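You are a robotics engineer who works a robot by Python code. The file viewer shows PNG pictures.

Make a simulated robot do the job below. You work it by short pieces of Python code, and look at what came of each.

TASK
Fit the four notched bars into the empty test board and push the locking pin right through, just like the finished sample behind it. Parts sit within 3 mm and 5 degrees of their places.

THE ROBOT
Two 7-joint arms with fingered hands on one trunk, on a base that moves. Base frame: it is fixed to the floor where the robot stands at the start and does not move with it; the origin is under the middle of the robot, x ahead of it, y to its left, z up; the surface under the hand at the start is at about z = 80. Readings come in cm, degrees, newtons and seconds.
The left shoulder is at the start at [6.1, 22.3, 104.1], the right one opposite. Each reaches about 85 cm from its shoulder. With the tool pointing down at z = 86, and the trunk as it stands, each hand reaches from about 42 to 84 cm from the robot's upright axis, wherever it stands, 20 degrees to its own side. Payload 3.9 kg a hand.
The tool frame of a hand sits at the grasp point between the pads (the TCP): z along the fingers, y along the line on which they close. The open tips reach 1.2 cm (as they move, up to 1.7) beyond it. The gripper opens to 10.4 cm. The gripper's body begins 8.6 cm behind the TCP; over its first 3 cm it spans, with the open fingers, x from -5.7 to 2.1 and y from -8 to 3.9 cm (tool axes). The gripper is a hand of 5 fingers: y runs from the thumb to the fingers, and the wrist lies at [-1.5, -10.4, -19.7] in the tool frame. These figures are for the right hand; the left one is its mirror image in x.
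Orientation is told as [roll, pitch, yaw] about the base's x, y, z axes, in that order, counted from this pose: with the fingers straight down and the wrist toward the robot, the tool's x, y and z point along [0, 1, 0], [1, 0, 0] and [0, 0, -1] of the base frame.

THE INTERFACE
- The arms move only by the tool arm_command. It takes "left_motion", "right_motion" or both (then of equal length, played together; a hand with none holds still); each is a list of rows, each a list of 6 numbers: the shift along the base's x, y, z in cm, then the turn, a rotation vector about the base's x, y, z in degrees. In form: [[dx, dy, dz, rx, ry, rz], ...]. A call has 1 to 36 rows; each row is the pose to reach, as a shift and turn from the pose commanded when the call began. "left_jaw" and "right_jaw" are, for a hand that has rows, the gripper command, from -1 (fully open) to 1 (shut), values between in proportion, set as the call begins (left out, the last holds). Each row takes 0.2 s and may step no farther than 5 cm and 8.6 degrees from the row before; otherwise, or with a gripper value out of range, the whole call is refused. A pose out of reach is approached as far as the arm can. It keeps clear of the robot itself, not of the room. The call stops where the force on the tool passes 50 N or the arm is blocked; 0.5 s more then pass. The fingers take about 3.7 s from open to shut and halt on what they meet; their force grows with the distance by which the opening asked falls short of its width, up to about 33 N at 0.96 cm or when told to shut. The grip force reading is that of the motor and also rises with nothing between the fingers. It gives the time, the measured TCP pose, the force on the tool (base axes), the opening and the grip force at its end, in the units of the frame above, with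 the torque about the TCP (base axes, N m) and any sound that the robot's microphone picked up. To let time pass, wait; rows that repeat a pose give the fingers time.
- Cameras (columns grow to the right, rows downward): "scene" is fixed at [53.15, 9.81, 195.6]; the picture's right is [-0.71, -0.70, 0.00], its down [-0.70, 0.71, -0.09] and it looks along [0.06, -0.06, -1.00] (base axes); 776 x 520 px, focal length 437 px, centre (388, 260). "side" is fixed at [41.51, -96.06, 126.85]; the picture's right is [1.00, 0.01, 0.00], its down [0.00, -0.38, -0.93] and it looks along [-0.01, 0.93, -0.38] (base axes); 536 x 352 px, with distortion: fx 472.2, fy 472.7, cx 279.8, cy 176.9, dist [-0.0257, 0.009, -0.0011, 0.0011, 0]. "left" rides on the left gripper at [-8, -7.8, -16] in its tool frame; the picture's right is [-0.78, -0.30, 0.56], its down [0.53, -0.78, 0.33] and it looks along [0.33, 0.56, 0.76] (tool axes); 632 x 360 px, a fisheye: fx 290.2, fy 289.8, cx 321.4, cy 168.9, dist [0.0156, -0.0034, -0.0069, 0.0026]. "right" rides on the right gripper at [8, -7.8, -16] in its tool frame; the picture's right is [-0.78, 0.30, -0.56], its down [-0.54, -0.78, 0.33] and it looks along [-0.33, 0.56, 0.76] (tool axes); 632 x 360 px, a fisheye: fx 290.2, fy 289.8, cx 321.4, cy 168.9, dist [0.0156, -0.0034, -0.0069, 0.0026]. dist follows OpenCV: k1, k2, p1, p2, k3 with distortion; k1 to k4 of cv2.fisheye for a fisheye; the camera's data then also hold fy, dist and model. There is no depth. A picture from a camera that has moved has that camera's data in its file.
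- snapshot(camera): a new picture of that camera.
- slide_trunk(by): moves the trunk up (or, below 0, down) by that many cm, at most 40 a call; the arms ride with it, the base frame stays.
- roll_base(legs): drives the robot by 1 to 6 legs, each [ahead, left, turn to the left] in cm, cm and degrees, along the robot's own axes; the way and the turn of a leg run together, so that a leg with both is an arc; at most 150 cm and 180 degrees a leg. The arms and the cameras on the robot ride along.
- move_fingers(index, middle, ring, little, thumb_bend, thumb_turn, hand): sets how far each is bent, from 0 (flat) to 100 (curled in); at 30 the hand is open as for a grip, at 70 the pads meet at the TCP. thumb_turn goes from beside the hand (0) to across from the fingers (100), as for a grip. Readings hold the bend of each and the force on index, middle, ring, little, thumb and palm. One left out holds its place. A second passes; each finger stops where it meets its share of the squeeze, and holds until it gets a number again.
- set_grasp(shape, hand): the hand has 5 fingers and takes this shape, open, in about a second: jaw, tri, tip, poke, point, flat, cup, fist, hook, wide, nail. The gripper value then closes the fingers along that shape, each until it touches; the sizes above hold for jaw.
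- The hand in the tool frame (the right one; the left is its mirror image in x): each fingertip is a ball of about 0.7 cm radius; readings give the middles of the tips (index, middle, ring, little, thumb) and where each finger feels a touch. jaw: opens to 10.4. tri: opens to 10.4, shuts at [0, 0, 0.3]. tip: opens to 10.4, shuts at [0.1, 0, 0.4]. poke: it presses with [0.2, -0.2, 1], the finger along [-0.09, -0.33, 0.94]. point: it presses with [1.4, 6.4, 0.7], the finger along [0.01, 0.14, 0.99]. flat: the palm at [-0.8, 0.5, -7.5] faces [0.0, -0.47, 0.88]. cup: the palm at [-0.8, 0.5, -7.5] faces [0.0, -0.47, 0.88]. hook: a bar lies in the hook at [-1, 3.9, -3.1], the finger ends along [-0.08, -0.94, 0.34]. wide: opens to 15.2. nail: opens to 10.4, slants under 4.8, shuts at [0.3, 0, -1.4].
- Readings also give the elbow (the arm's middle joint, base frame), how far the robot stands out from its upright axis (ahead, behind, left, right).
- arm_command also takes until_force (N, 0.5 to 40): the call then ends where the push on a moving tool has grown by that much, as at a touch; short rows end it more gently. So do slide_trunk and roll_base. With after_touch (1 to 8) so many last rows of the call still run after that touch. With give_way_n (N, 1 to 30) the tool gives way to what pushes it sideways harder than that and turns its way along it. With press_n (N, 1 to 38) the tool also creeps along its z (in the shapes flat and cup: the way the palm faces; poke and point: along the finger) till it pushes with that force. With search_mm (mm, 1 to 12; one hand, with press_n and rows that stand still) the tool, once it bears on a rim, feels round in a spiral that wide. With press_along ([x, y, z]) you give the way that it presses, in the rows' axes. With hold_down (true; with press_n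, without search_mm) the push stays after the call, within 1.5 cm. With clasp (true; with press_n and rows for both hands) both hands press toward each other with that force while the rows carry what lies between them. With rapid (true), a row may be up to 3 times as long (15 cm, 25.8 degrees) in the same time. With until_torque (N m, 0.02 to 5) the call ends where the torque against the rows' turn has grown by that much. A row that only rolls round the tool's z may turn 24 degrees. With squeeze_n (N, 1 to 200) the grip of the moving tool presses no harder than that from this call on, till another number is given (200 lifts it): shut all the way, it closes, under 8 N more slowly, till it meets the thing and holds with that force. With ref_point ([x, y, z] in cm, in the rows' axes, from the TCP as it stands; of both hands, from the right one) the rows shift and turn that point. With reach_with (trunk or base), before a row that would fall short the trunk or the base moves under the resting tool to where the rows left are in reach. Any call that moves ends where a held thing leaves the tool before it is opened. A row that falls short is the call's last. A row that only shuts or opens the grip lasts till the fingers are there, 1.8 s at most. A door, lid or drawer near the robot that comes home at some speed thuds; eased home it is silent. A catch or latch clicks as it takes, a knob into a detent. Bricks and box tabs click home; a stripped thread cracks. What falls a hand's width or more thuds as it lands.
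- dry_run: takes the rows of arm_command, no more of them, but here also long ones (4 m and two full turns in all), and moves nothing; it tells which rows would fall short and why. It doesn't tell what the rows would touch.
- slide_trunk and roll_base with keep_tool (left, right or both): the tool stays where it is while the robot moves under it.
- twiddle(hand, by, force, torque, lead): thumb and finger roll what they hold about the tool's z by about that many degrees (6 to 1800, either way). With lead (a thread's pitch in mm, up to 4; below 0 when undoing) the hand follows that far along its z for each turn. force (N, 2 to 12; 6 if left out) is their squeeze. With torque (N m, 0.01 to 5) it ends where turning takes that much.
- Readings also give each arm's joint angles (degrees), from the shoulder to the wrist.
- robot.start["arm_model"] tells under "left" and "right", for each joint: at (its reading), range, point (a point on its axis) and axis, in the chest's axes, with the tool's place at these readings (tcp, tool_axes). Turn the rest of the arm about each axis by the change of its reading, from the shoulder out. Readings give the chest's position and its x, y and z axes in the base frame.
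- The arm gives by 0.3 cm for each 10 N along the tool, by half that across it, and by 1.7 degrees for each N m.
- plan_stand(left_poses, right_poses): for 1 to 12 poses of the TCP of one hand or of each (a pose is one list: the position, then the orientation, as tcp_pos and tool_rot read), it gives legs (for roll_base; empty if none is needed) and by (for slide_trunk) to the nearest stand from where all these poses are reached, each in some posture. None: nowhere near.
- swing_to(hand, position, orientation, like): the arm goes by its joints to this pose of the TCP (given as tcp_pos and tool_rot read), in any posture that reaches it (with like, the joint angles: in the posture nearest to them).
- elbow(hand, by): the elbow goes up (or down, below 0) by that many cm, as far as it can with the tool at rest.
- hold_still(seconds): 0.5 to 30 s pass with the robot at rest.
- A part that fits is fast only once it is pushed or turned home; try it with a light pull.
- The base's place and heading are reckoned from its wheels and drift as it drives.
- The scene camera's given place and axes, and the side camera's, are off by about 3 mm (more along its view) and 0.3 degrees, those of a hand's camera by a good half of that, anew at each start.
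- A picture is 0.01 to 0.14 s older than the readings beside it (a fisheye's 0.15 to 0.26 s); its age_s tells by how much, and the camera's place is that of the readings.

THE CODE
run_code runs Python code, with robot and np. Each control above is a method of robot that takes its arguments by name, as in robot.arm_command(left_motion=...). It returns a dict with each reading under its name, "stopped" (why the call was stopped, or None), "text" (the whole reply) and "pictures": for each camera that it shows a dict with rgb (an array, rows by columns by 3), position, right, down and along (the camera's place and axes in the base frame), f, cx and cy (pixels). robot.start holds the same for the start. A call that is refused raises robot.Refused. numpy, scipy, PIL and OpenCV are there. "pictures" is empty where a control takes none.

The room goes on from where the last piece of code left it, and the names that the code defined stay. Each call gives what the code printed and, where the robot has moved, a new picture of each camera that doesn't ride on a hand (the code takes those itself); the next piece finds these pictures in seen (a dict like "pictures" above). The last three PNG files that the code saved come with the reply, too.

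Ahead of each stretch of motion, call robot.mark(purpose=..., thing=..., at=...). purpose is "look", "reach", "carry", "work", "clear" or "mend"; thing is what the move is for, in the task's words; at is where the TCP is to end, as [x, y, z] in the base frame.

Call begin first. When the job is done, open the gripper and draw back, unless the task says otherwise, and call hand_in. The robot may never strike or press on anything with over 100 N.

Request:
begin()

```text
The code runs in /workdir/runs/start0.
clock: 0.0
left_tcp_pos: [44.34, 27.36, 106.88]
left_tool_rot: [0.0, 0.1, 0.0]
left_wrist_force: [0.2, -0.1, -0.4]
left_ft_torque: [-0.02, -0.01, -0.01]
left_grip_width: 10.41
left_grip_force: 0.1
left_shape: jaw
left_bend: [30.0, 30.0, 30.0, 30.0, 30.0, 97.0]
left_finger forces: [0.1, 0.0, 0.0, 0.0, 0.1, 0.0]
left_fingertips: [[-0.72, 5.81, 0.33], [1.06, 5.91, 0.37], [2.83, 5.95, 0.06], [4.34, 5.74, -1.87], [-0.04, -5.87, 0.21]]
left_joint angles: [98.8, 55.5, -38.2, 117.3, 78.7, -115.2, 49.7]
left_elbow: [25.95, 48.57, 105.2]
right_tcp_pos: [41.17, -14.63, 109.09]
right_tool_rot: [0.0, 0.1, -0.1]
right_wrist_force: [0.1, 0.5, -0.5]
right_ft_torque: [0.0, 0.01, 0.04]
right_grip_width: 10.35
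right_grip_force: 0.2
right_shape: jaw
right_bend: [30.0, 30.0, 30.0, 30.0, 30.0, 97.0]
right_finger forces: [0.0, 0.0, 0.0, 0.0, 0.0, 0.0]
right_fingertips: [[0.59, 5.8, 0.34], [-1.1, 5.86, 0.43], [-2.79, 5.87, 0.03], [-4.21, 5.72, -1.88], [0.0, -5.88, 0.23]]
right_joint angles: [122.2, 42.0, -61.7, 119.5, 88.8, -111.1, 74.5]
right_elbow: [29.41, -42.97, 114.47]
trunk travel left (down, up): [-16.7, 22.5]
robot x, y, heading: [0.25, 0.14, -0.0]
stands out: [51.9, 42.7, 56.6, 50.3]
chest position: [2.46, -0.02, 104.87]
chest axes: [[0.9836, -0.0001, -0.1806], [0.0, 1.0, -0.0005], [0.1806, 0.0005, 0.9836]]
at 0 s; pictures: scene, side
```

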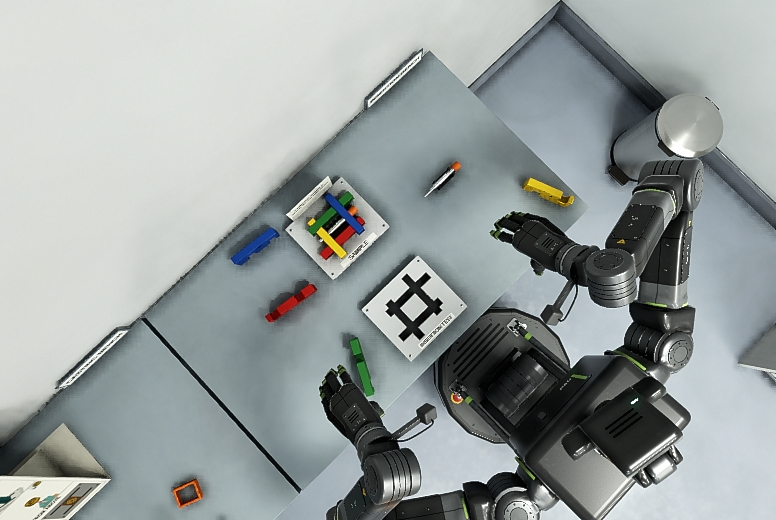

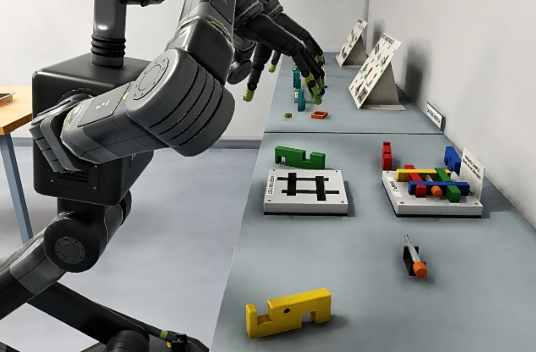

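```python
from PIL import Image
import cv2
print(robot.start.keys())
print(robot.start['arm_model'])
P={}
for c in ['scene','side','left','right']:
    r=robot.snapshot(camera=c)
    P[c]=r['pictures'][c]
    print(c,{k:v for k,v in P[c].items() if k!='rgb'})
def crop(p,box,s,name):
    im=Image.fromarray(p['rgb'] if isinstance(p,dict) else p).crop(box)
    im=im.resize((int(im.width*s),int(im.height*s)),Image.BICUBIC); im.save(name)
crop(P['scene'],(220,150,480,400),5,'a.png')
crop(P['side'],(230,120,510,350),5,'b.png')
Image.fromarray(np.vstack([P['left']['rgb'],P['right']['rgb']])).resize((1264,1440),Image.BICUBIC).save('c.png')
```

```text
dict_keys(['stopped', 'text', 'clock', 'left_tcp_pos', 'left_tool_rot', 'left_wrist_force', 'left_ft_torque', 'left_grip_width', 'left_grip_force', 'left_shape', 'left_bend', 'left_finger forces', 'left_fingertips', 'left_joint angles', 'left_elbow', 'right_tcp_pos', 'right_tool_rot', 'right_wrist_force', 'right_ft_torque', 'right_grip_width', 'right_grip_force', 'right_shape', 'right_bend', 'right_finger forces', 'right_fingertips', 'right_joint angles', 'right_elbow', 'trunk travel left (down, up)', 'robot x, y, heading', 'stands out', 'chest position', 'chest axes', 'pictures', 'arm_model'])
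{'left': {'at': [98.77, 55.47, -38.19, 117.31, 78.67, -115.22, 49.66], 'range': [[-66.0, 170.0], [-23.0, 147.0], [-147.0, 147.0], [2.0, 144.0], [-164.0, 164.0], [-115.0, 115.0], [-172.0, 172.0]], 'point': [[3.82, 15.3, 0.05], [3.82, 22.25, 0.05], [9.32, 30.35, 0.91], [22.93, 48.54, 4.63], [25.08, 43.01, 12.54], [26.78, 28.82, 27.33], [30.83, 28.83, 23.61]], 'axis': [[0.0001, -1.0, -0.0005], [-0.154, -0.0005, 0.9881], [-0.56, -0.8239, -0.0877], [0.7351, -0.4452, -0.5114], [-0.0827, 0.6898, -0.7193], [-0.5154, -0.6473, -0.5615], [-0.7364, -0.0004, 0.6765]], 'slides': [False, False, False, False, False, False, False], 'tcp': [40.62, 27.33, 9.82], 'tool_axes': [[-0.0003, 1.0, 0.0003], [0.9835, 0.0002, 0.181], [0.181, 0.0004, -0.9835]]}, 'right': {'at': [122.15, 42.03, -61.68, 119.53, 88.77, -111.13, 74.53], 'range': [[-66.0, 170.0], [-23.0, 147.0], [-147.0, 147.0], [2.0, 144.0], [-164.0, 164.0], [-115.0, 115.0], [-172.0, 172.0]], 'point': [[3.82, -15.41, 0.03], [3.83, -22.36, 0.03], [10.0, -28.94, 3.92], [24.9, -42.99, 14.43], [25.3, -34.81, 19.97], [23.33, -16.33, 28.77], [27.38, -16.34, 25.05]], 'axis': [[0.0001, -1.0, -0.0005], [0.5335, 0.0005, -0.8458], [0.6283, -0.6697, 0.396], [-0.7383, -0.3527, 0.5749], [-0.0962, 0.8987, 0.4279], [0.6516, -0.2681, 0.7096], [0.7365, -0.0002, -0.6764]], 'slides': [False, False, False, False, False, False, False], 'tcp': [37.17, -14.83, 11.26], 'tool_axes': [[0.0012, 1.0, 0.001], [0.9835, -0.0013, 0.1811], [0.1811, 0.0008, -0.9835]]}}
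scene {'position': array([ 53.15,   9.81, 195.6 ]), 'right': array([-0.7139, -0.7003,  0.    ]), 'down': array([-0.6976,  0.7112, -0.0869]), 'along': array([ 0.0608, -0.062 , -0.9962]), 'f': 436.7, 'cx': 388.0, 'cy': 260.0, 'age_s': 0.034}
side {'position': array([ 41.51, -96.06, 126.85]), 'right': array([1.  , 0.01, 0.  ]), 'down': array([ 0.0037, -0.375 , -0.927 ]), 'along': array([-0.0093,  0.927 , -0.375 ]), 'f': 472.2, 'cx': 279.8, 'cy': 176.9, 'fy': 472.7, 'dist': array([-0.0257,  0.009 , -0.0011,  0.0011,  0.    ]), 'model': 'radial', 'age_s': 0.034}
left {'position': array([ 36.46,  19.51, 122.98]), 'right': array([-0.2964, -0.7774, -0.5547]), 'down': array([-0.7783,  0.5333, -0.3314]), 'along': array([ 0.5535,  0.3335, -0.7631]), 'f': 290.2, 'cx': 321.4, 'cy': 168.9, 'fy': 289.8, 'dist': array([ 0.0156, -0.0034, -0.0069,  0.0026]), 'model': 'fisheye', 'age_s': 0.185}
right {'position': array([ 33.38,  -6.81, 125.  ]), 'right': array([ 0.2956, -0.7757,  0.5576]), 'down': array([-0.7774, -0.5347, -0.3315]), 'along': array([ 0.5552, -0.3354, -0.7611]), 'f': 290.2, 'cx': 321.4, 'cy': 168.9, 'fy': 289.8, 'dist': array([ 0.0156, -0.0034, -0.0069,  0.0026]), 'model': 'fisheye', 'age_s': 0.225}
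at 0 s; pictures: a.png, b.png, c.png
```

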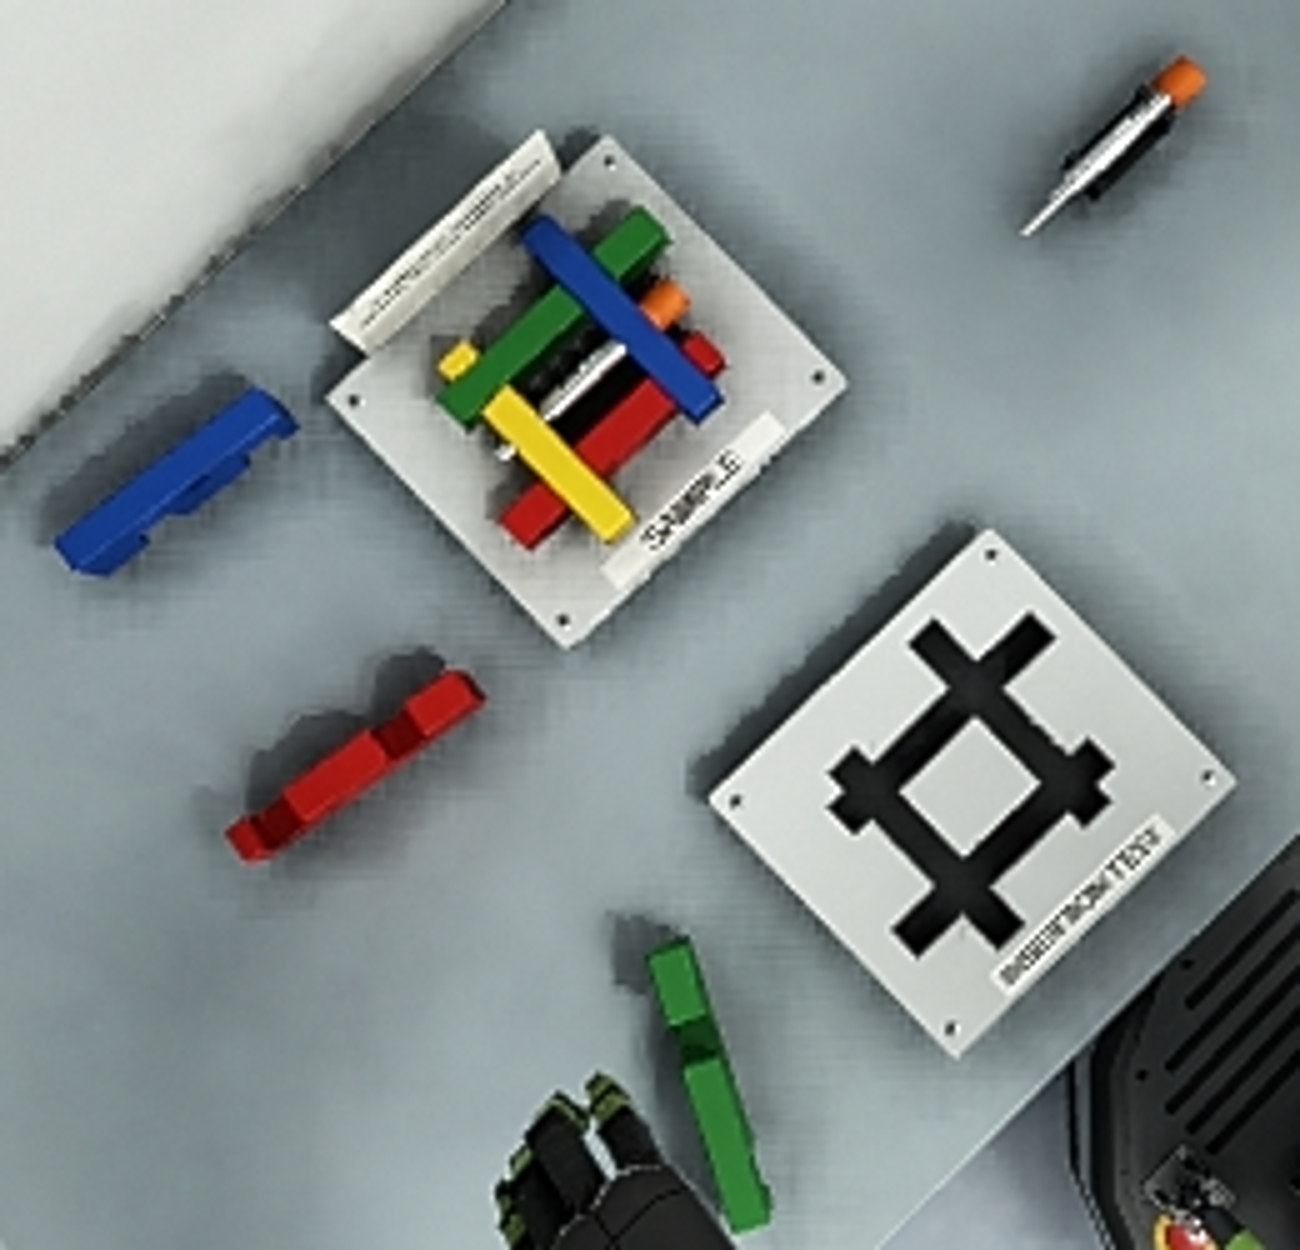

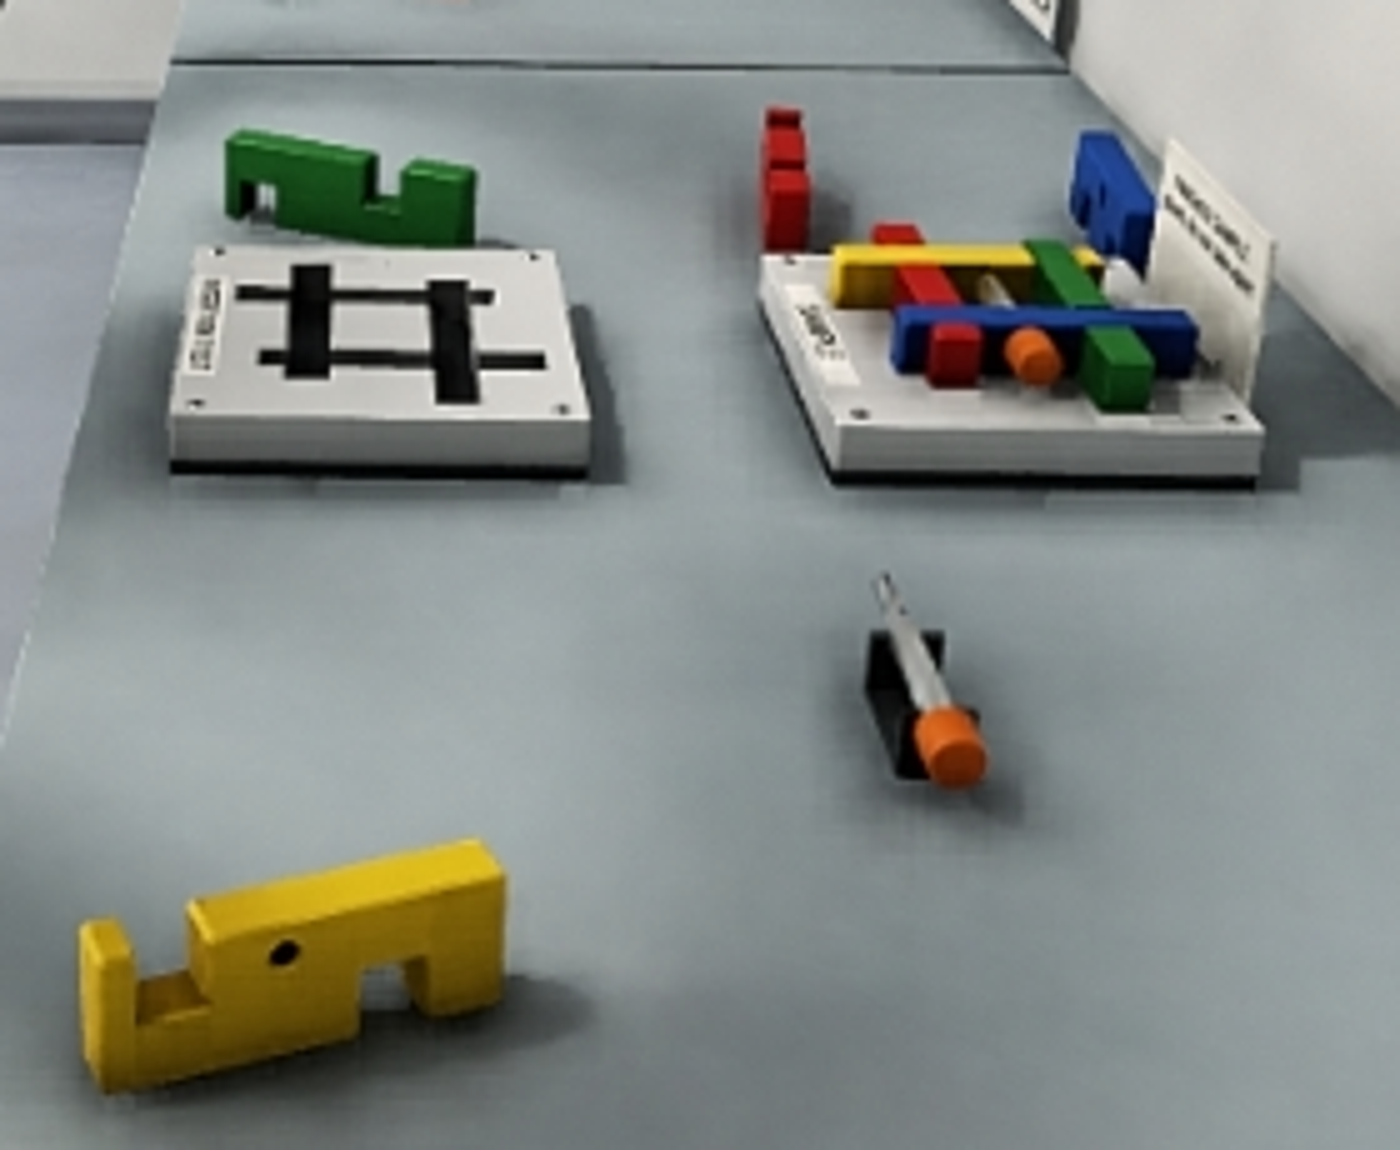

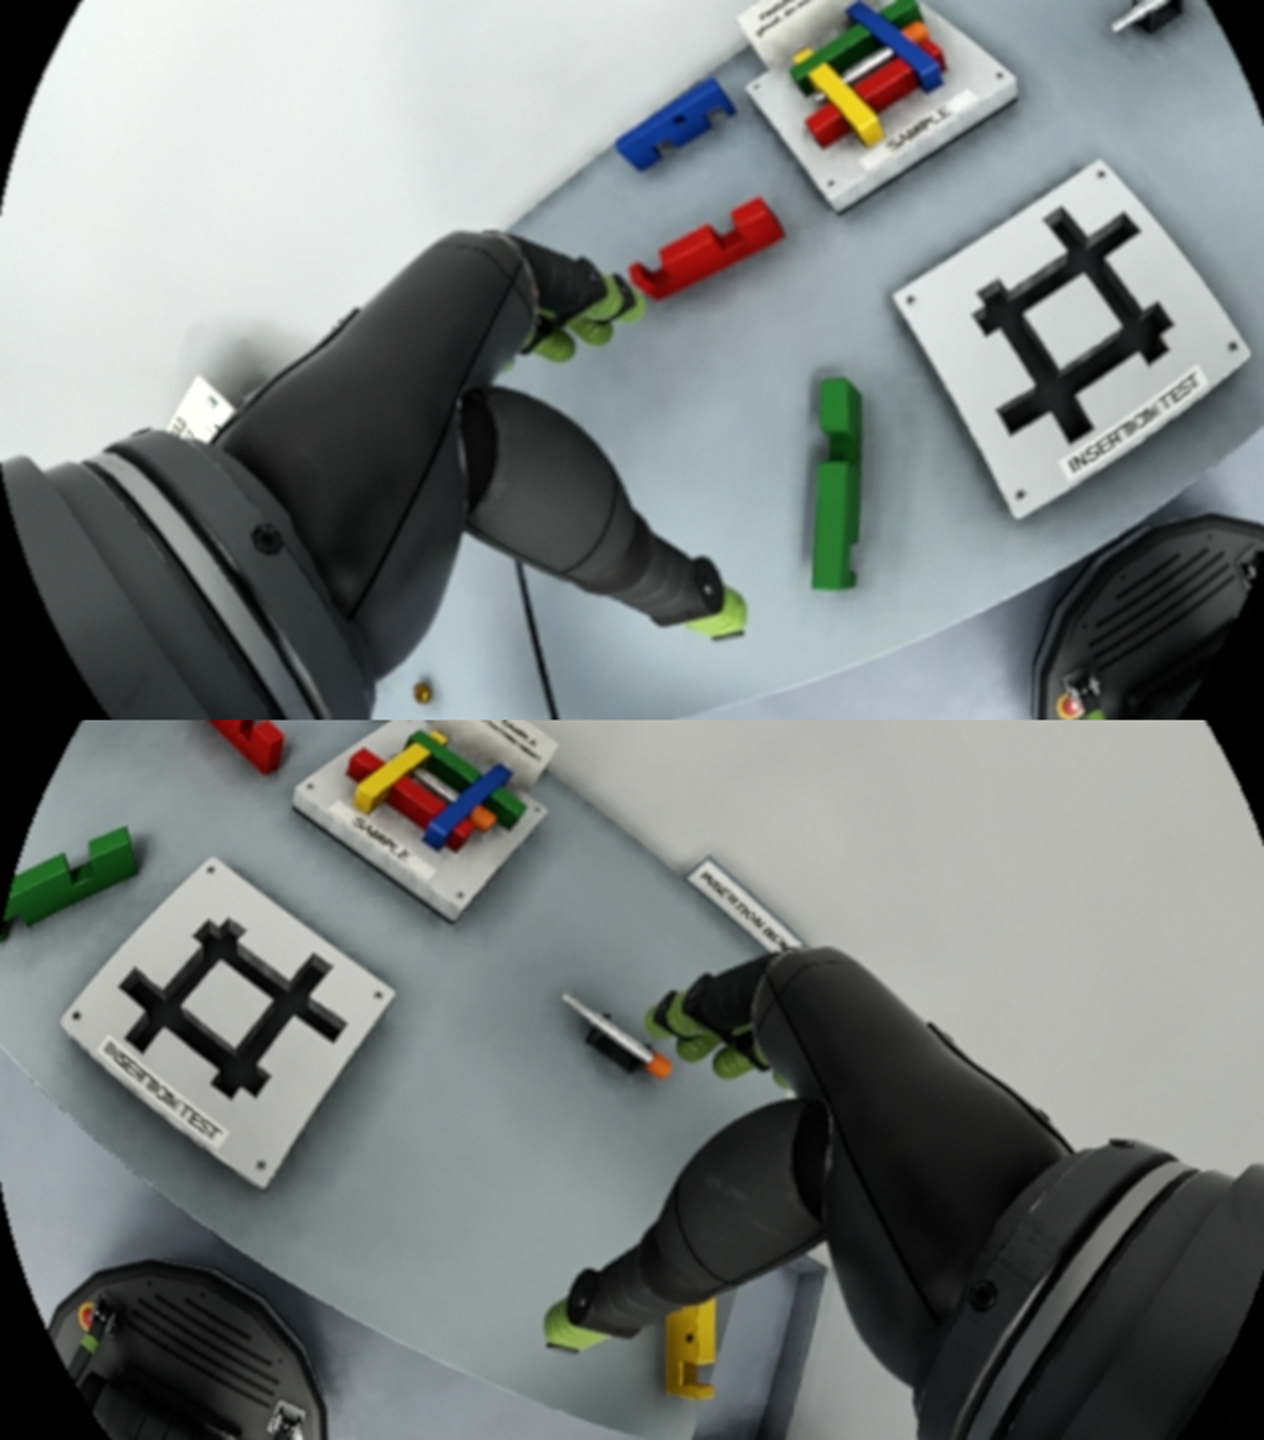

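```python
from PIL import ImageDraw
from scipy.spatial.transform import Rotation as Rot
from scipy.optimize import least_squares
def snap(c,n=1):
    acc=None
    for i in range(n):
        p=robot.snapshot(camera=c)['pictures'][c]
        acc=p['rgb'].astype(float) if acc is None else acc+p['rgb']
    p=dict(p); p['rgb']=np.clip(acc/n+.5,0,255).astype(np.uint8); return p
def camR(p):
    R=np.array([p['right'],p['down'],p['along']],float)
    u,s,vt=np.linalg.svd(R); return u@vt
def proj(p,X):
    X=np.asarray(X,float); sh=X.shape[:-1]
    Y=(X.reshape(-1,3)-p['position'])@camR(p).T
    fx=p['f']; fy=p.get('fy',fx); m=p.get('model')
    if m=='fisheye':
        r=np.hypot(Y[:,0],Y[:,1])+1e-12; th=np.arctan2(r,Y[:,2]); k=p['dist']
        td=th*(1+k[0]*th**2+k[1]*th**4+k[2]*th**6+k[3]*th**8)
        x=Y[:,0]/r*td; y=Y[:,1]/r*td
    else:
        x=Y[:,0]/Y[:,2]; y=Y[:,1]/Y[:,2]
        if m=='radial':
            k1,k2,p1,p2,k3=p['dist']; r2=x*x+y*y; g=1+k1*r2+k2*r2**2+k3*r2**3
            x,y=x*g+2*p1*x*y+p2*(r2+2*x*x), y*g+p1*(r2+2*y*y)+2*p2*x*y
    return np.stack([fx*x+p['cx'],fy*y+p['cy']],-1).reshape(sh+(2,))
def ray(p,uv):
    uv=np.asarray(uv,float).reshape(-1,1,2)
    K=np.array([[p['f'],0,p['cx']],[0,p.get('fy',p['f']),p['cy']],[0,0,1.]])
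    m=p.get('model')
    if m=='fisheye': q=cv2.fisheye.undistortPoints(uv,K,np.array(p['dist'],float))
    else: q=cv2.undistortPoints(uv,K,np.array(p.get('dist',np.zeros(5)),float))
    q=q.reshape(-1,2); d=np.c_[q,np.ones(len(q))]@camR(p)
    return d/np.linalg.norm(d,axis=1,keepdims=True)
def onz(p,uv,z):
    d=ray(p,uv); t=(z-p['position'][2])/d[:,2]
    return np.squeeze(p['position']+d*t[:,None])
def tri(obs):
    A=np.zeros((3,3)); b=np.zeros(3)
    for p,uv in obs:
        d=ray(p,uv)[0]; M=np.eye(3)-np.outer(d,d); A+=M; b+=M@p['position']
    X=np.linalg.solve(A,b)
    return X,[np.round(proj(p,X)-uv,1) for p,uv in obs]
def ortho(p,x0,x1,y0,y1,z,s=30):
    # up = +x, left=+y
    xs=x1-(np.arange(int((x1-x0)*s))+.5)/s; ys=y1-(np.arange(int((y1-y0)*s))+.5)/s
    X,Y=np.meshgrid(xs,ys,indexing='ij')
    uv=proj(p,np.stack([X,Y,np.full_like(X,z)],-1)).astype(np.float32)
    return cv2.remap(p['rgb'],uv[...,0],uv[...,1],cv2.INTER_CUBIC)
def gcrop(p,box,s,name=None,step=10,lines=None,pts=None,gain=1.0):
    rgb=p['rgb'] if isinstance(p,dict) else p
    if gain!=1: rgb=(255*(rgb/255.)**(1/gain)).astype(np.uint8)
    im=Image.fromarray(rgb).crop(box); im=im.resize((int(im.width*s),int(im.height*s)),Image.BICUBIC)
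    d=ImageDraw.Draw(im)
    T=lambda uv:((uv[0]-box[0]+.5)*s,(uv[1]-box[1]+.5)*s)
    if step:
        for u in range((box[0]//step+1)*step,box[2],step):
            x=T((u,0))[0]; d.line([(x,0),(x,8)],fill=(255,0,255)); d.text((x+2,8),str(u),fill=(255,0,255))
            for v in range((box[1]//step+1)*step,box[3],step):
                y=T((0,v))[1]; d.ellipse([x-1,y-1,x+1,y+1],fill=(255,0,255))
        for v in range((box[1]//step+1)*step,box[3],step):
            y=T((0,v))[1]; d.line([(0,y),(8,y)],fill=(255,0,255)); d.text((10,y-5),str(v),fill=(255,0,255))
    for L in (lines or []):
        a,b=np.array(L[0],float),np.array(L[1],float)
        uv=proj(p,a+np.linspace(0,1,8)[:,None]*(b-a)); d.line([T(q) for q in uv],fill=L[2] if len(L)>2 else (0,255,255),width=1)
    for q in (pts if pts is not None else []):
        x,y=T(proj(p,q) if len(q)==3 else q); d.ellipse([x-3,y-3,x+3,y+3],outline=(255,0,0))
    if name: im.save(name)
    return im
np.set_printoptions(precision=2,suppress=True,linewidth=150)
P0={c:snap(c,6) for c in ['scene','side','left','right']}
print(robot.snapshot(camera='scene')['clock'])
gcrop(P0['left'],(435,70,632,270),6,'a.png')
gcrop(P0['right'],(20,60,210,245),6,'b.png')
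gcrop(P0['scene'],(350,245,480,370),9,'c.png')
```

```text
Traceback (most recent call last):
  File "code2", line 73, in <module>
    print(robot.snapshot(camera='scene')['clock'])
          ~~~~~~~~~~~~~~~~~~~~~~~~~~~~~~^^^^^^^^^
KeyError: 'clock'
at 0 s; pictures: none, as the robot has not moved
```

```python
print(robot.snapshot(camera='scene').keys())
gcrop(P0['left'],(435,70,632,270),6,'a.png')
gcrop(P0['right'],(20,60,210,245),6,'b.png')
gcrop(P0['scene'],(350,245,480,370),9,'c.png')
```

```text
dict_keys(['stopped', 'text', 'taken', 'pictures'])
at 0 s; pictures: a.png, b.png, c.png
```

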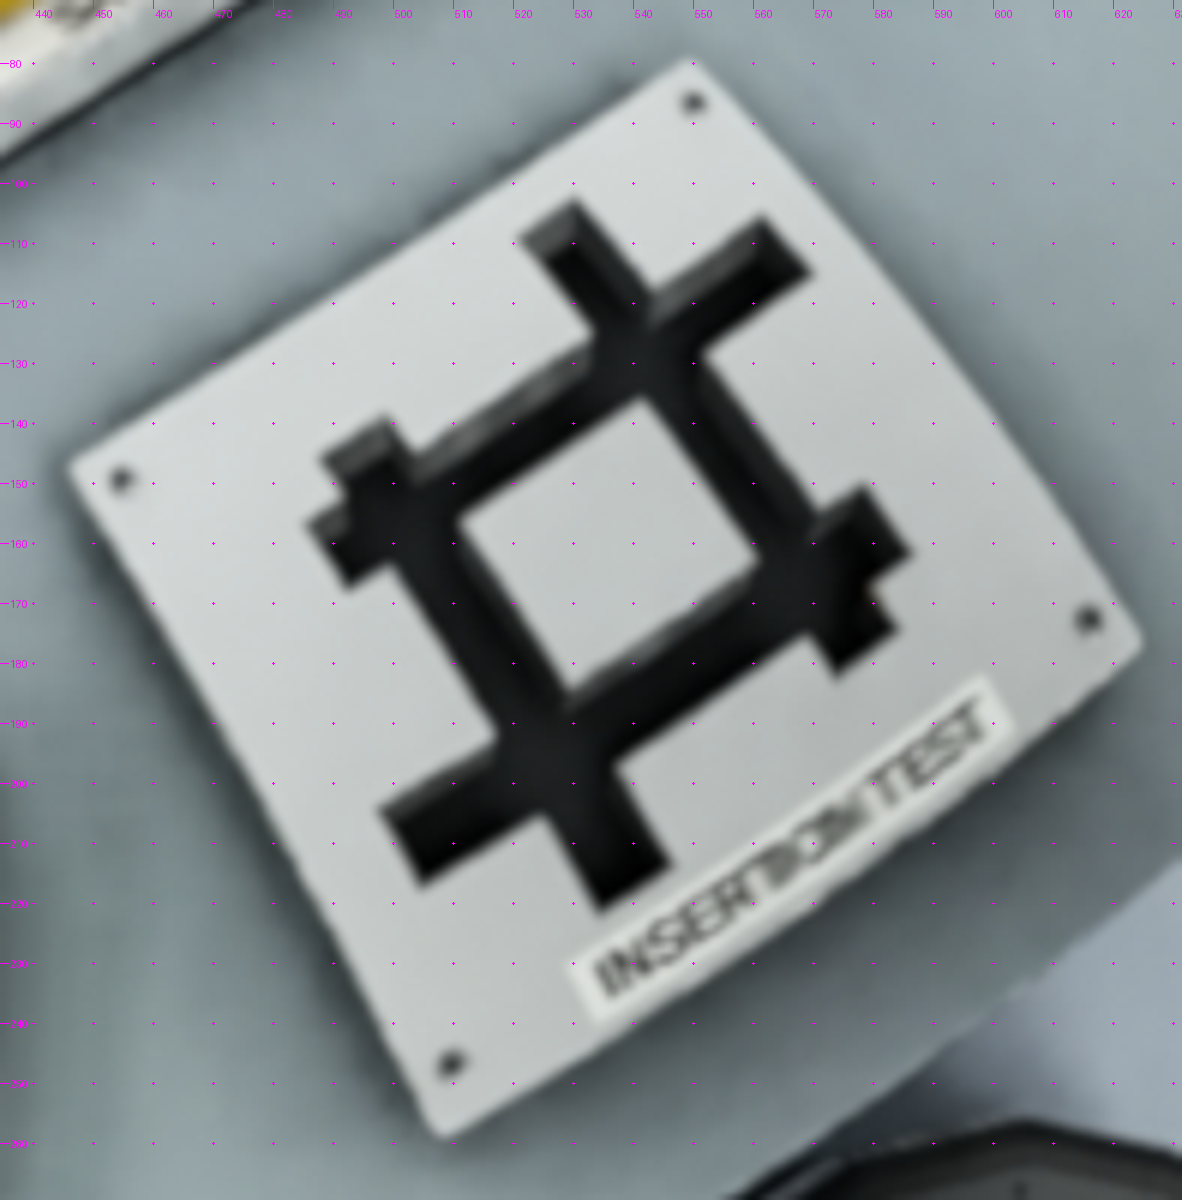

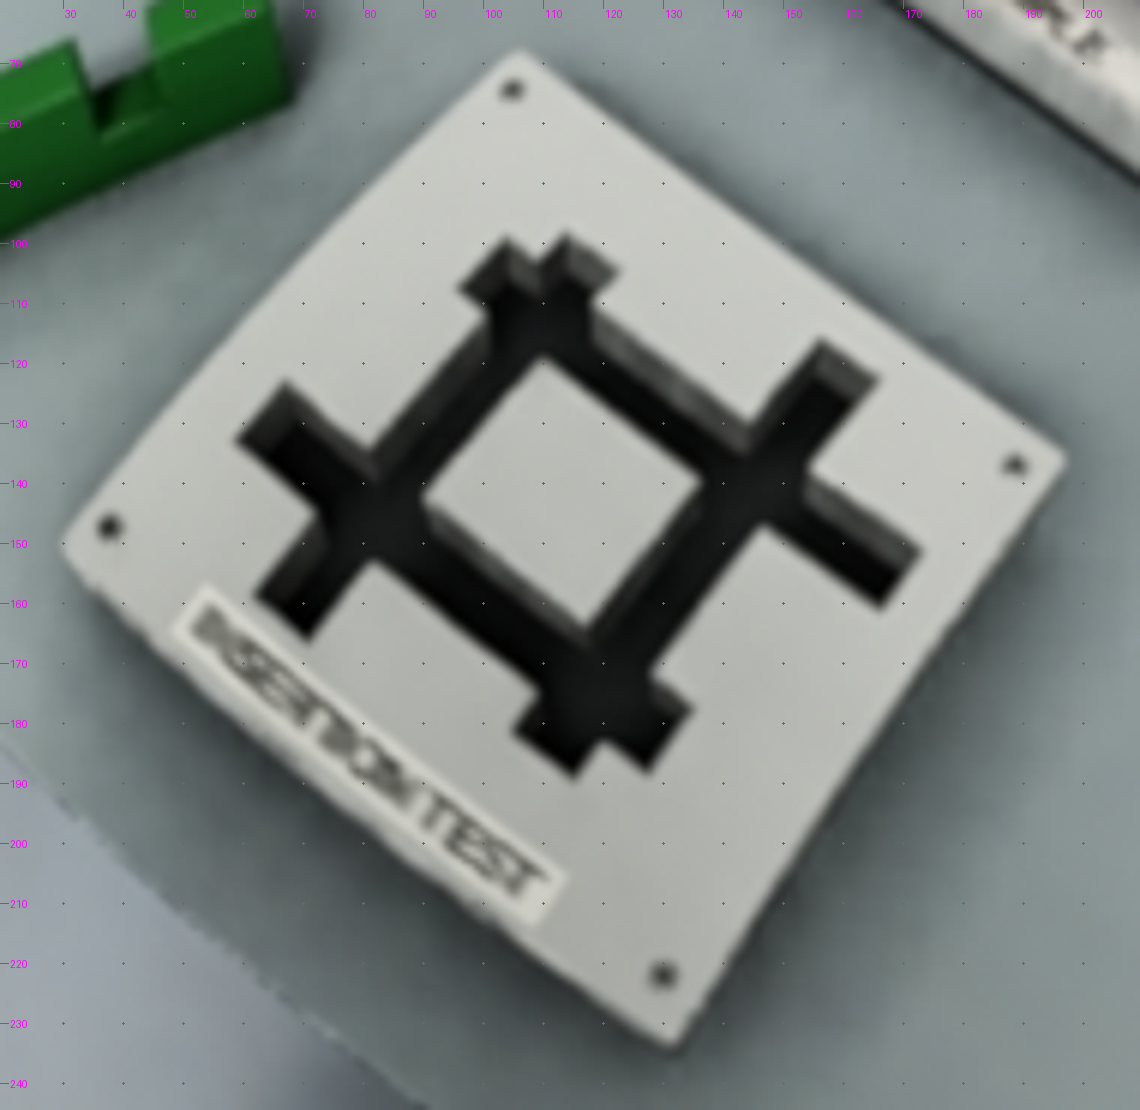

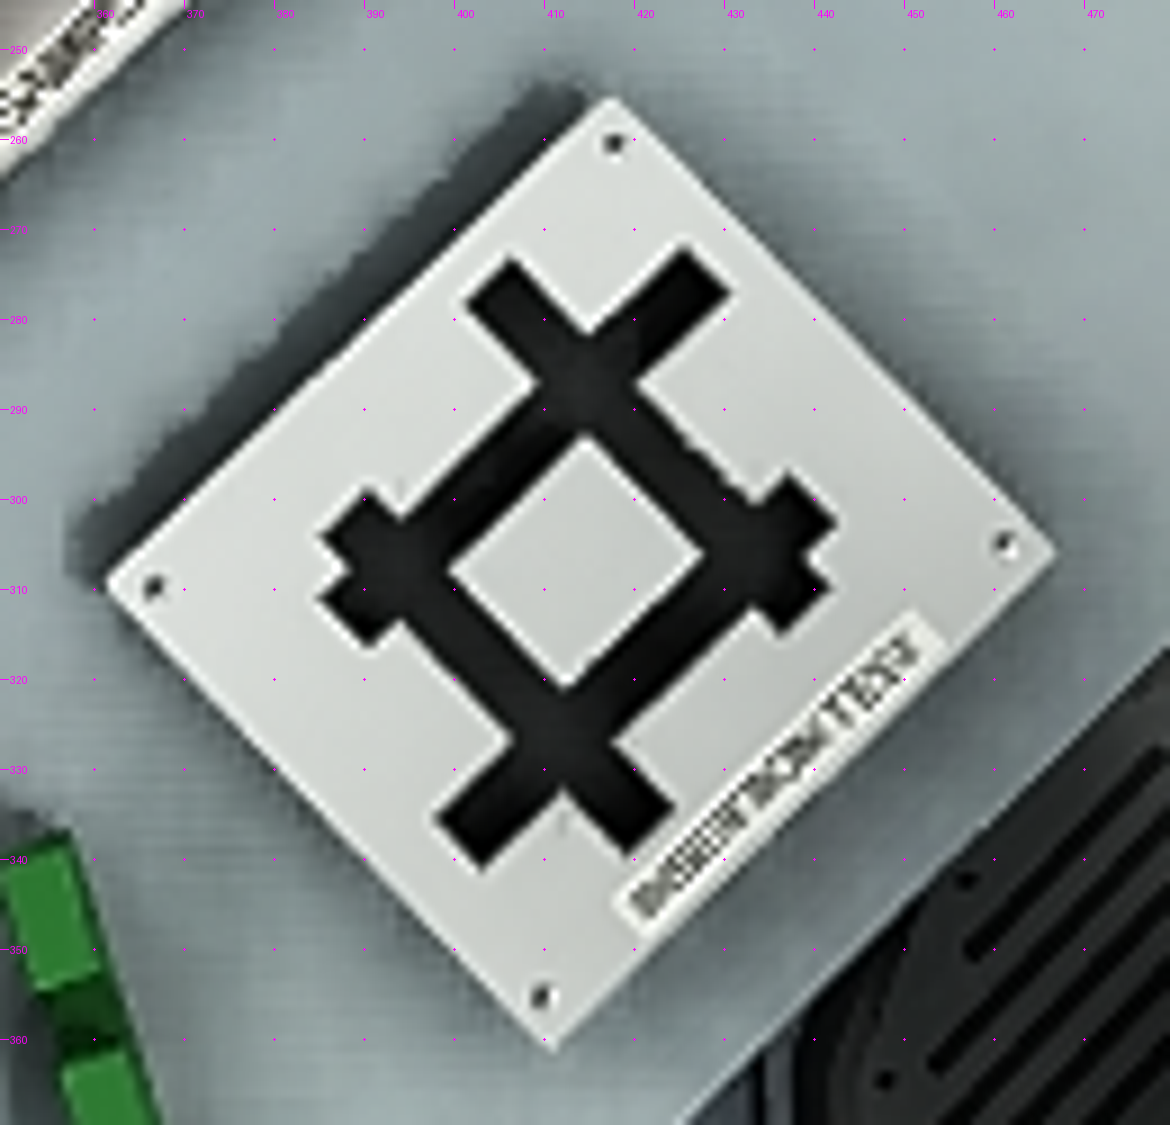

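```python
gcrop(P0['side'],(255,135,495,225),6,'a.png')
a=gcrop(P0['left'],(360,0,520,115),8); b=gcrop(P0['right'],(135,0,295,110),8)
im=Image.new('RGB',(1280,a.height+b.height)); im.paste(a,(0,0)); im.paste(b,(0,a.height)); im.save('b.png')
gcrop(P0['scene'],(275,165,400,290),9,'c.png')
```

```text
at 0 s; pictures: a.png, b.png, c.png
```

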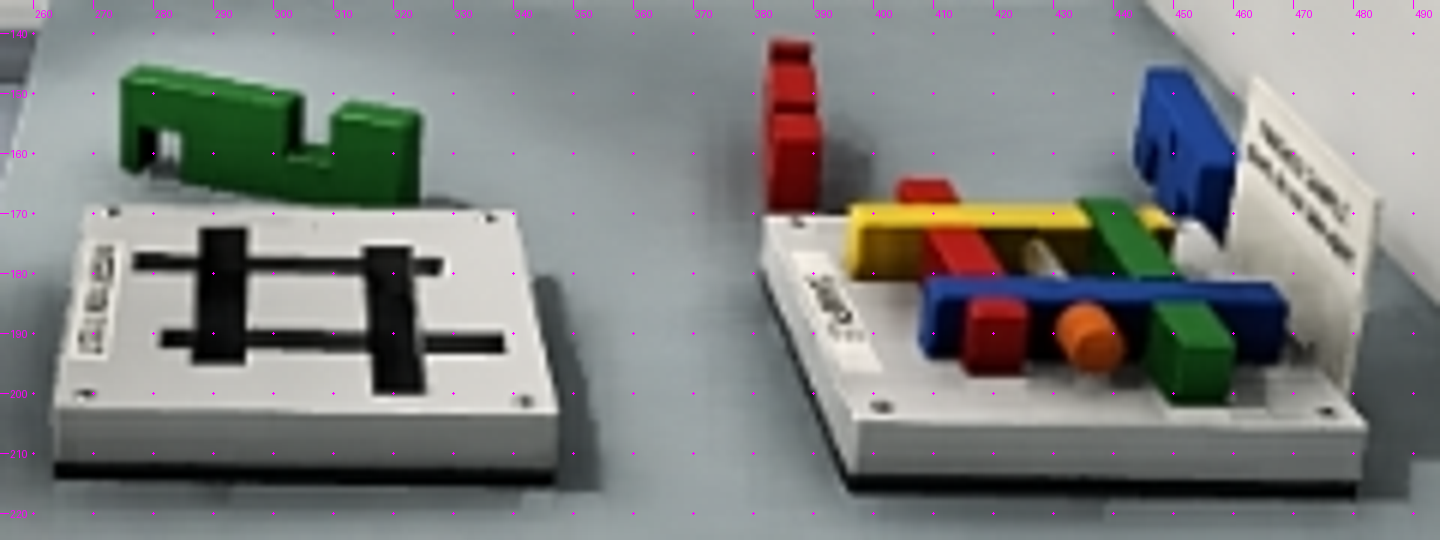

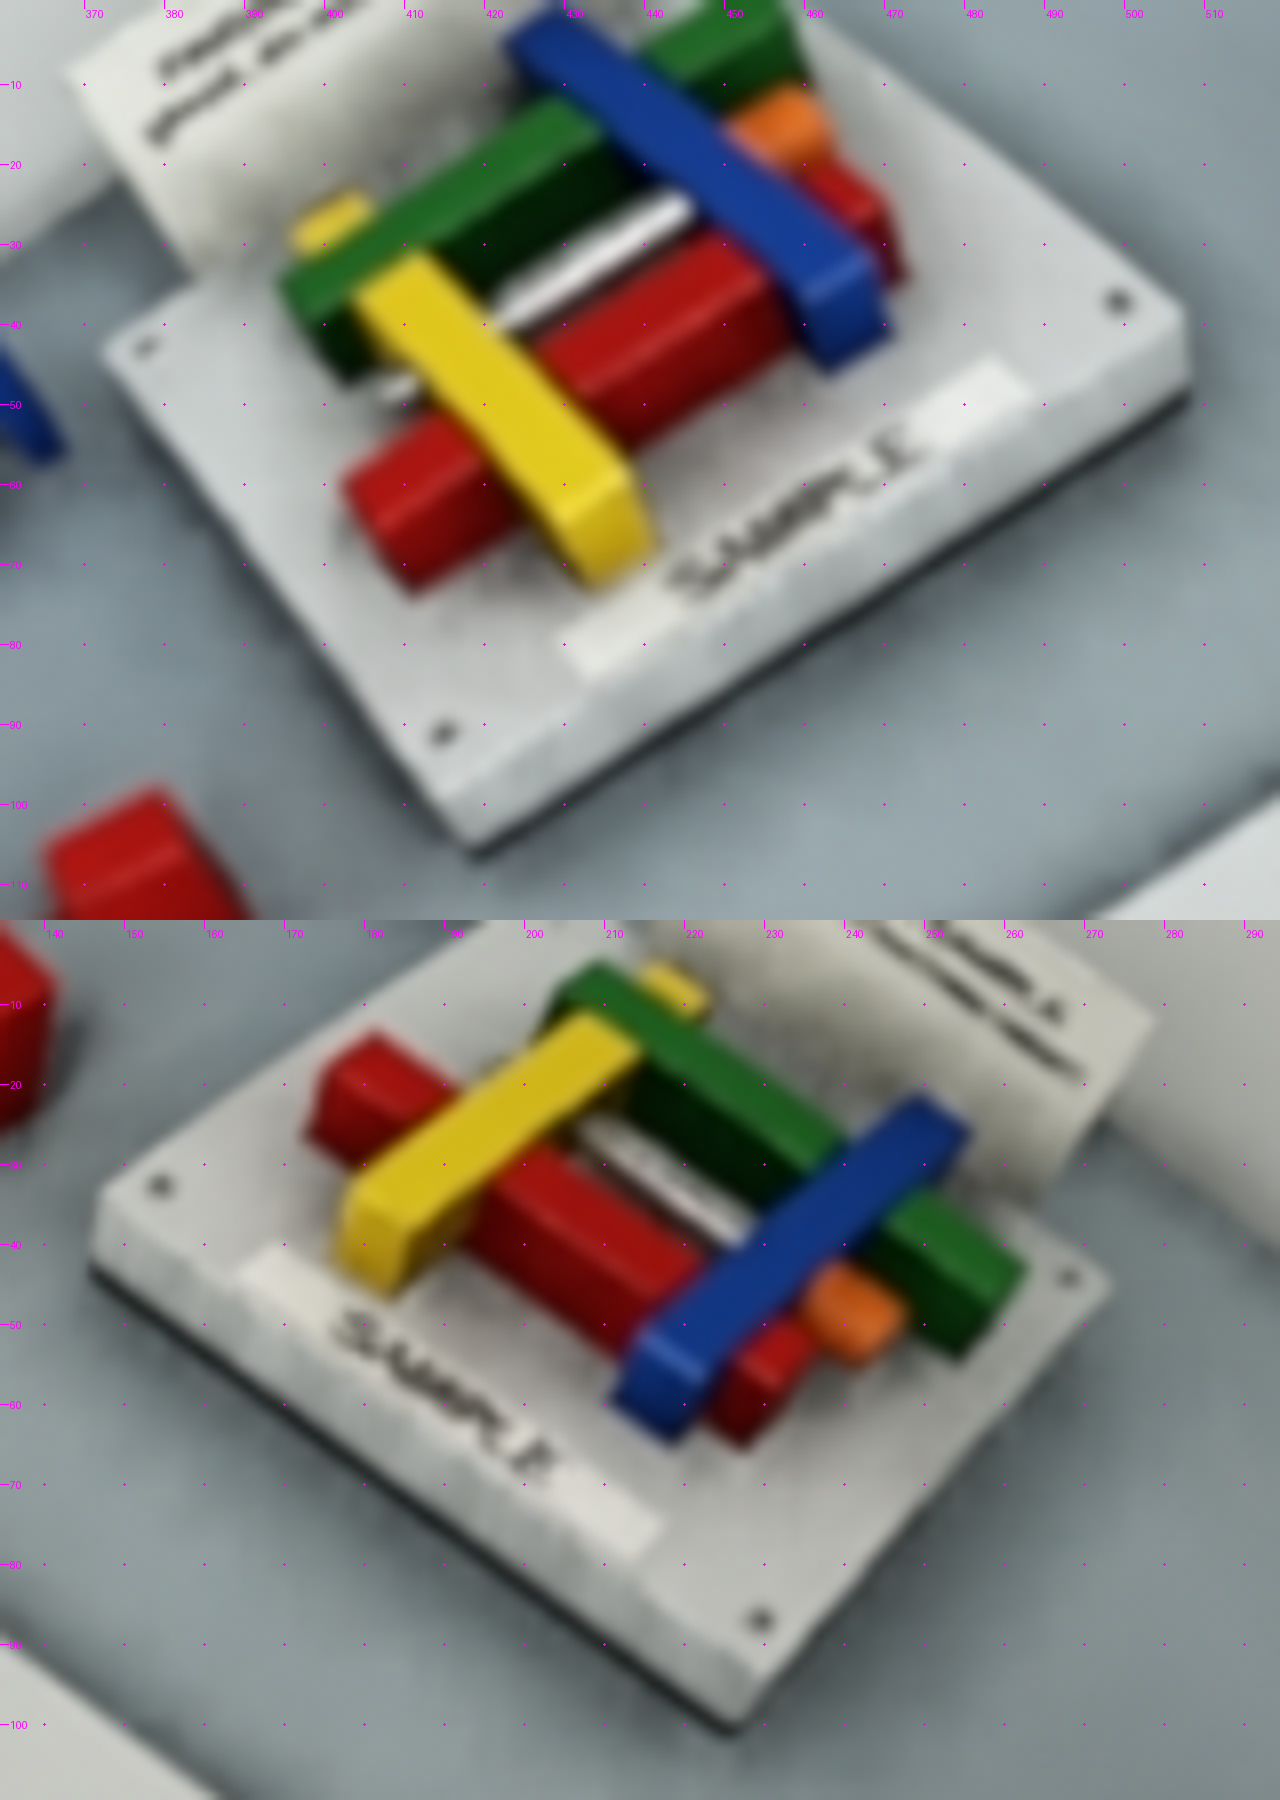

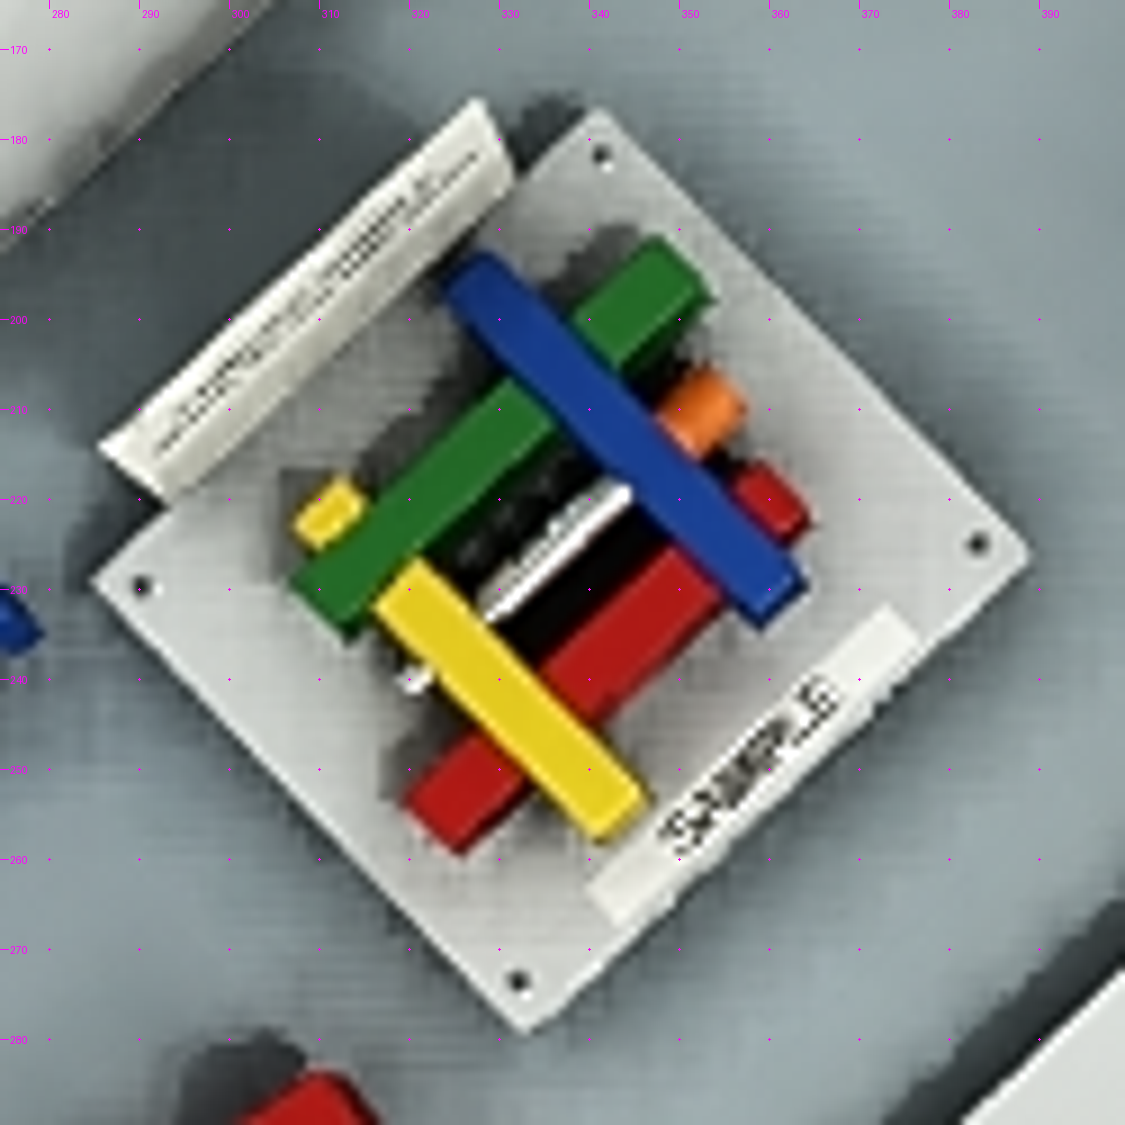

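```python
def blob(p,uv,r=3):
    g=p['rgb'].astype(float).mean(2); u,v=uv
    for it in range(4):
        U,V=np.meshgrid(np.arange(int(round(u))-r,int(round(u))+r+1),np.arange(int(round(v))-r,int(round(v))+r+1))
        w=g[V,U]; m=np.hypot(U-u,V-v)<=r; bg=np.percentile(w[m],75); mn=w[m].min()
        w=np.clip(bg-w-0.25*(bg-mn),0,None)*m
        u,v=(w*U).sum()/w.sum(),(w*V).sum()/w.sum()
    return np.array([u,v])
S0={'FR':dict(scene=(417.8,260.4),side=(342,201.3),left=(550,86.5),right=(188.7,137)),
'FL':dict(scene=(366.6,309.7),side=(336.2,170.8),left=(454.8,149.3),right=(104.8,74.4)),
'NL':dict(scene=(409.6,355.2),side=(273.3,169.8),left=(509.6,246.7),right=(37.8,147.4)),
'NR':dict(scene=(461,304.7),side=(268.8,200),left=(615.9,172.7),right=(130,222)),
'sFR':dict(scene=(341.3,181.6),side=(475.7,203),right=(268,44)),
'sFL':dict(scene=(290.2,229.6),left=(377.8,42.8)),
'sNL':dict(scene=(332,273.4),side=(387.3,171.3),left=(414.9,91.2),right=(154.6,32.8)),
'sNR':dict(scene=(383.2,224.9),side=(401.4,202.2),left=(499.3,37.2),right=(229.6,87))}
SC={}
for k,o in S0.items():
    SC[k]={c:(blob(P0[c],uv,2 if c in('side','scene') else 3) if c!='side' else np.array(uv)) for c,uv in o.items()}
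    X,res=tri([(P0[c],uv) for c,uv in SC[k].items()])
    print(k,X,dict(zip(SC[k],res)))
    if 'left' in o and 'right' in o: print('   LR',tri([(P0[c],SC[k][c]) for c in('left','right')]))
```

```text
FR [54.26 -2.36 83.25] {'scene': array([0.2, 0.9]), 'side': array([ 0.5, -0. ]), 'left': array([-0.9, -1.1]), 'right': array([0.3, 1.1])}
   LR (array([54.09, -2.24, 83.52]), [array([-0.5, -0.9]), array([-0.6,  0.8])])
FL [54.81 15.92 83.25] {'scene': array([0. , 0.9]), 'side': array([0.4, 0.1]), 'left': array([-0.1, -1.4]), 'right': array([-0.1,  0.7])}
   LR (array([54.8, 16. , 83.2]), [array([-0.4, -0.8]), array([-0.5,  0.7])])
NL [38.9  16.42 83.27] {'scene': array([0.3, 1. ]), 'side': array([0.7, 0.1]), 'left': array([-0. , -1.8]), 'right': array([-0.4,  0.9])}
   LR (array([38.87, 16.5 , 83.22]), [array([-0.5, -1.2]), array([-0.8,  0.9])])
NR [38.35 -1.91 83.27] {'scene': array([0.4, 1.3]), 'side': array([0.9, 0.1]), 'left': array([-0.7, -1.8]), 'right': array([0.2, 1.6])}
   LR (array([38.29, -1.77, 83.47]), [array([-0.6, -1.4]), array([-0.9,  1.2])])
sFR [83.1  -3.16 83.35] {'scene': array([-0.2,  0.6]), 'side': array([ 0.3, -0.1]), 'right': array([0.5, 0.4])}
sFL [83.77 15.03 82.99] {'scene': array([-0.3,  0.2]), 'left': array([ 0.4, -0.2])}
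sNL [67.7  15.53 83.31] {'scene': array([-0.1,  0.7]), 'side': array([0.3, 0.1]), 'left': array([ 0.1, -0.8]), 'right': array([-0. ,  0.3])}
   LR (array([67.74, 15.61, 83.21]), [array([-0.3, -0.4]), array([-0.3,  0.4])])
sNR [67.14 -2.73 83.26] {'scene': array([0.2, 0.7]), 'side': array([0.5, 0. ]), 'left': array([-0.6, -0.7]), 'right': array([0.1, 0.7])}
   LR (array([66.97, -2.65, 83.43]), [array([-0.4, -0.6]), array([-0.4,  0.5])])
at 0 s; pictures: none, as the robot has not moved
```

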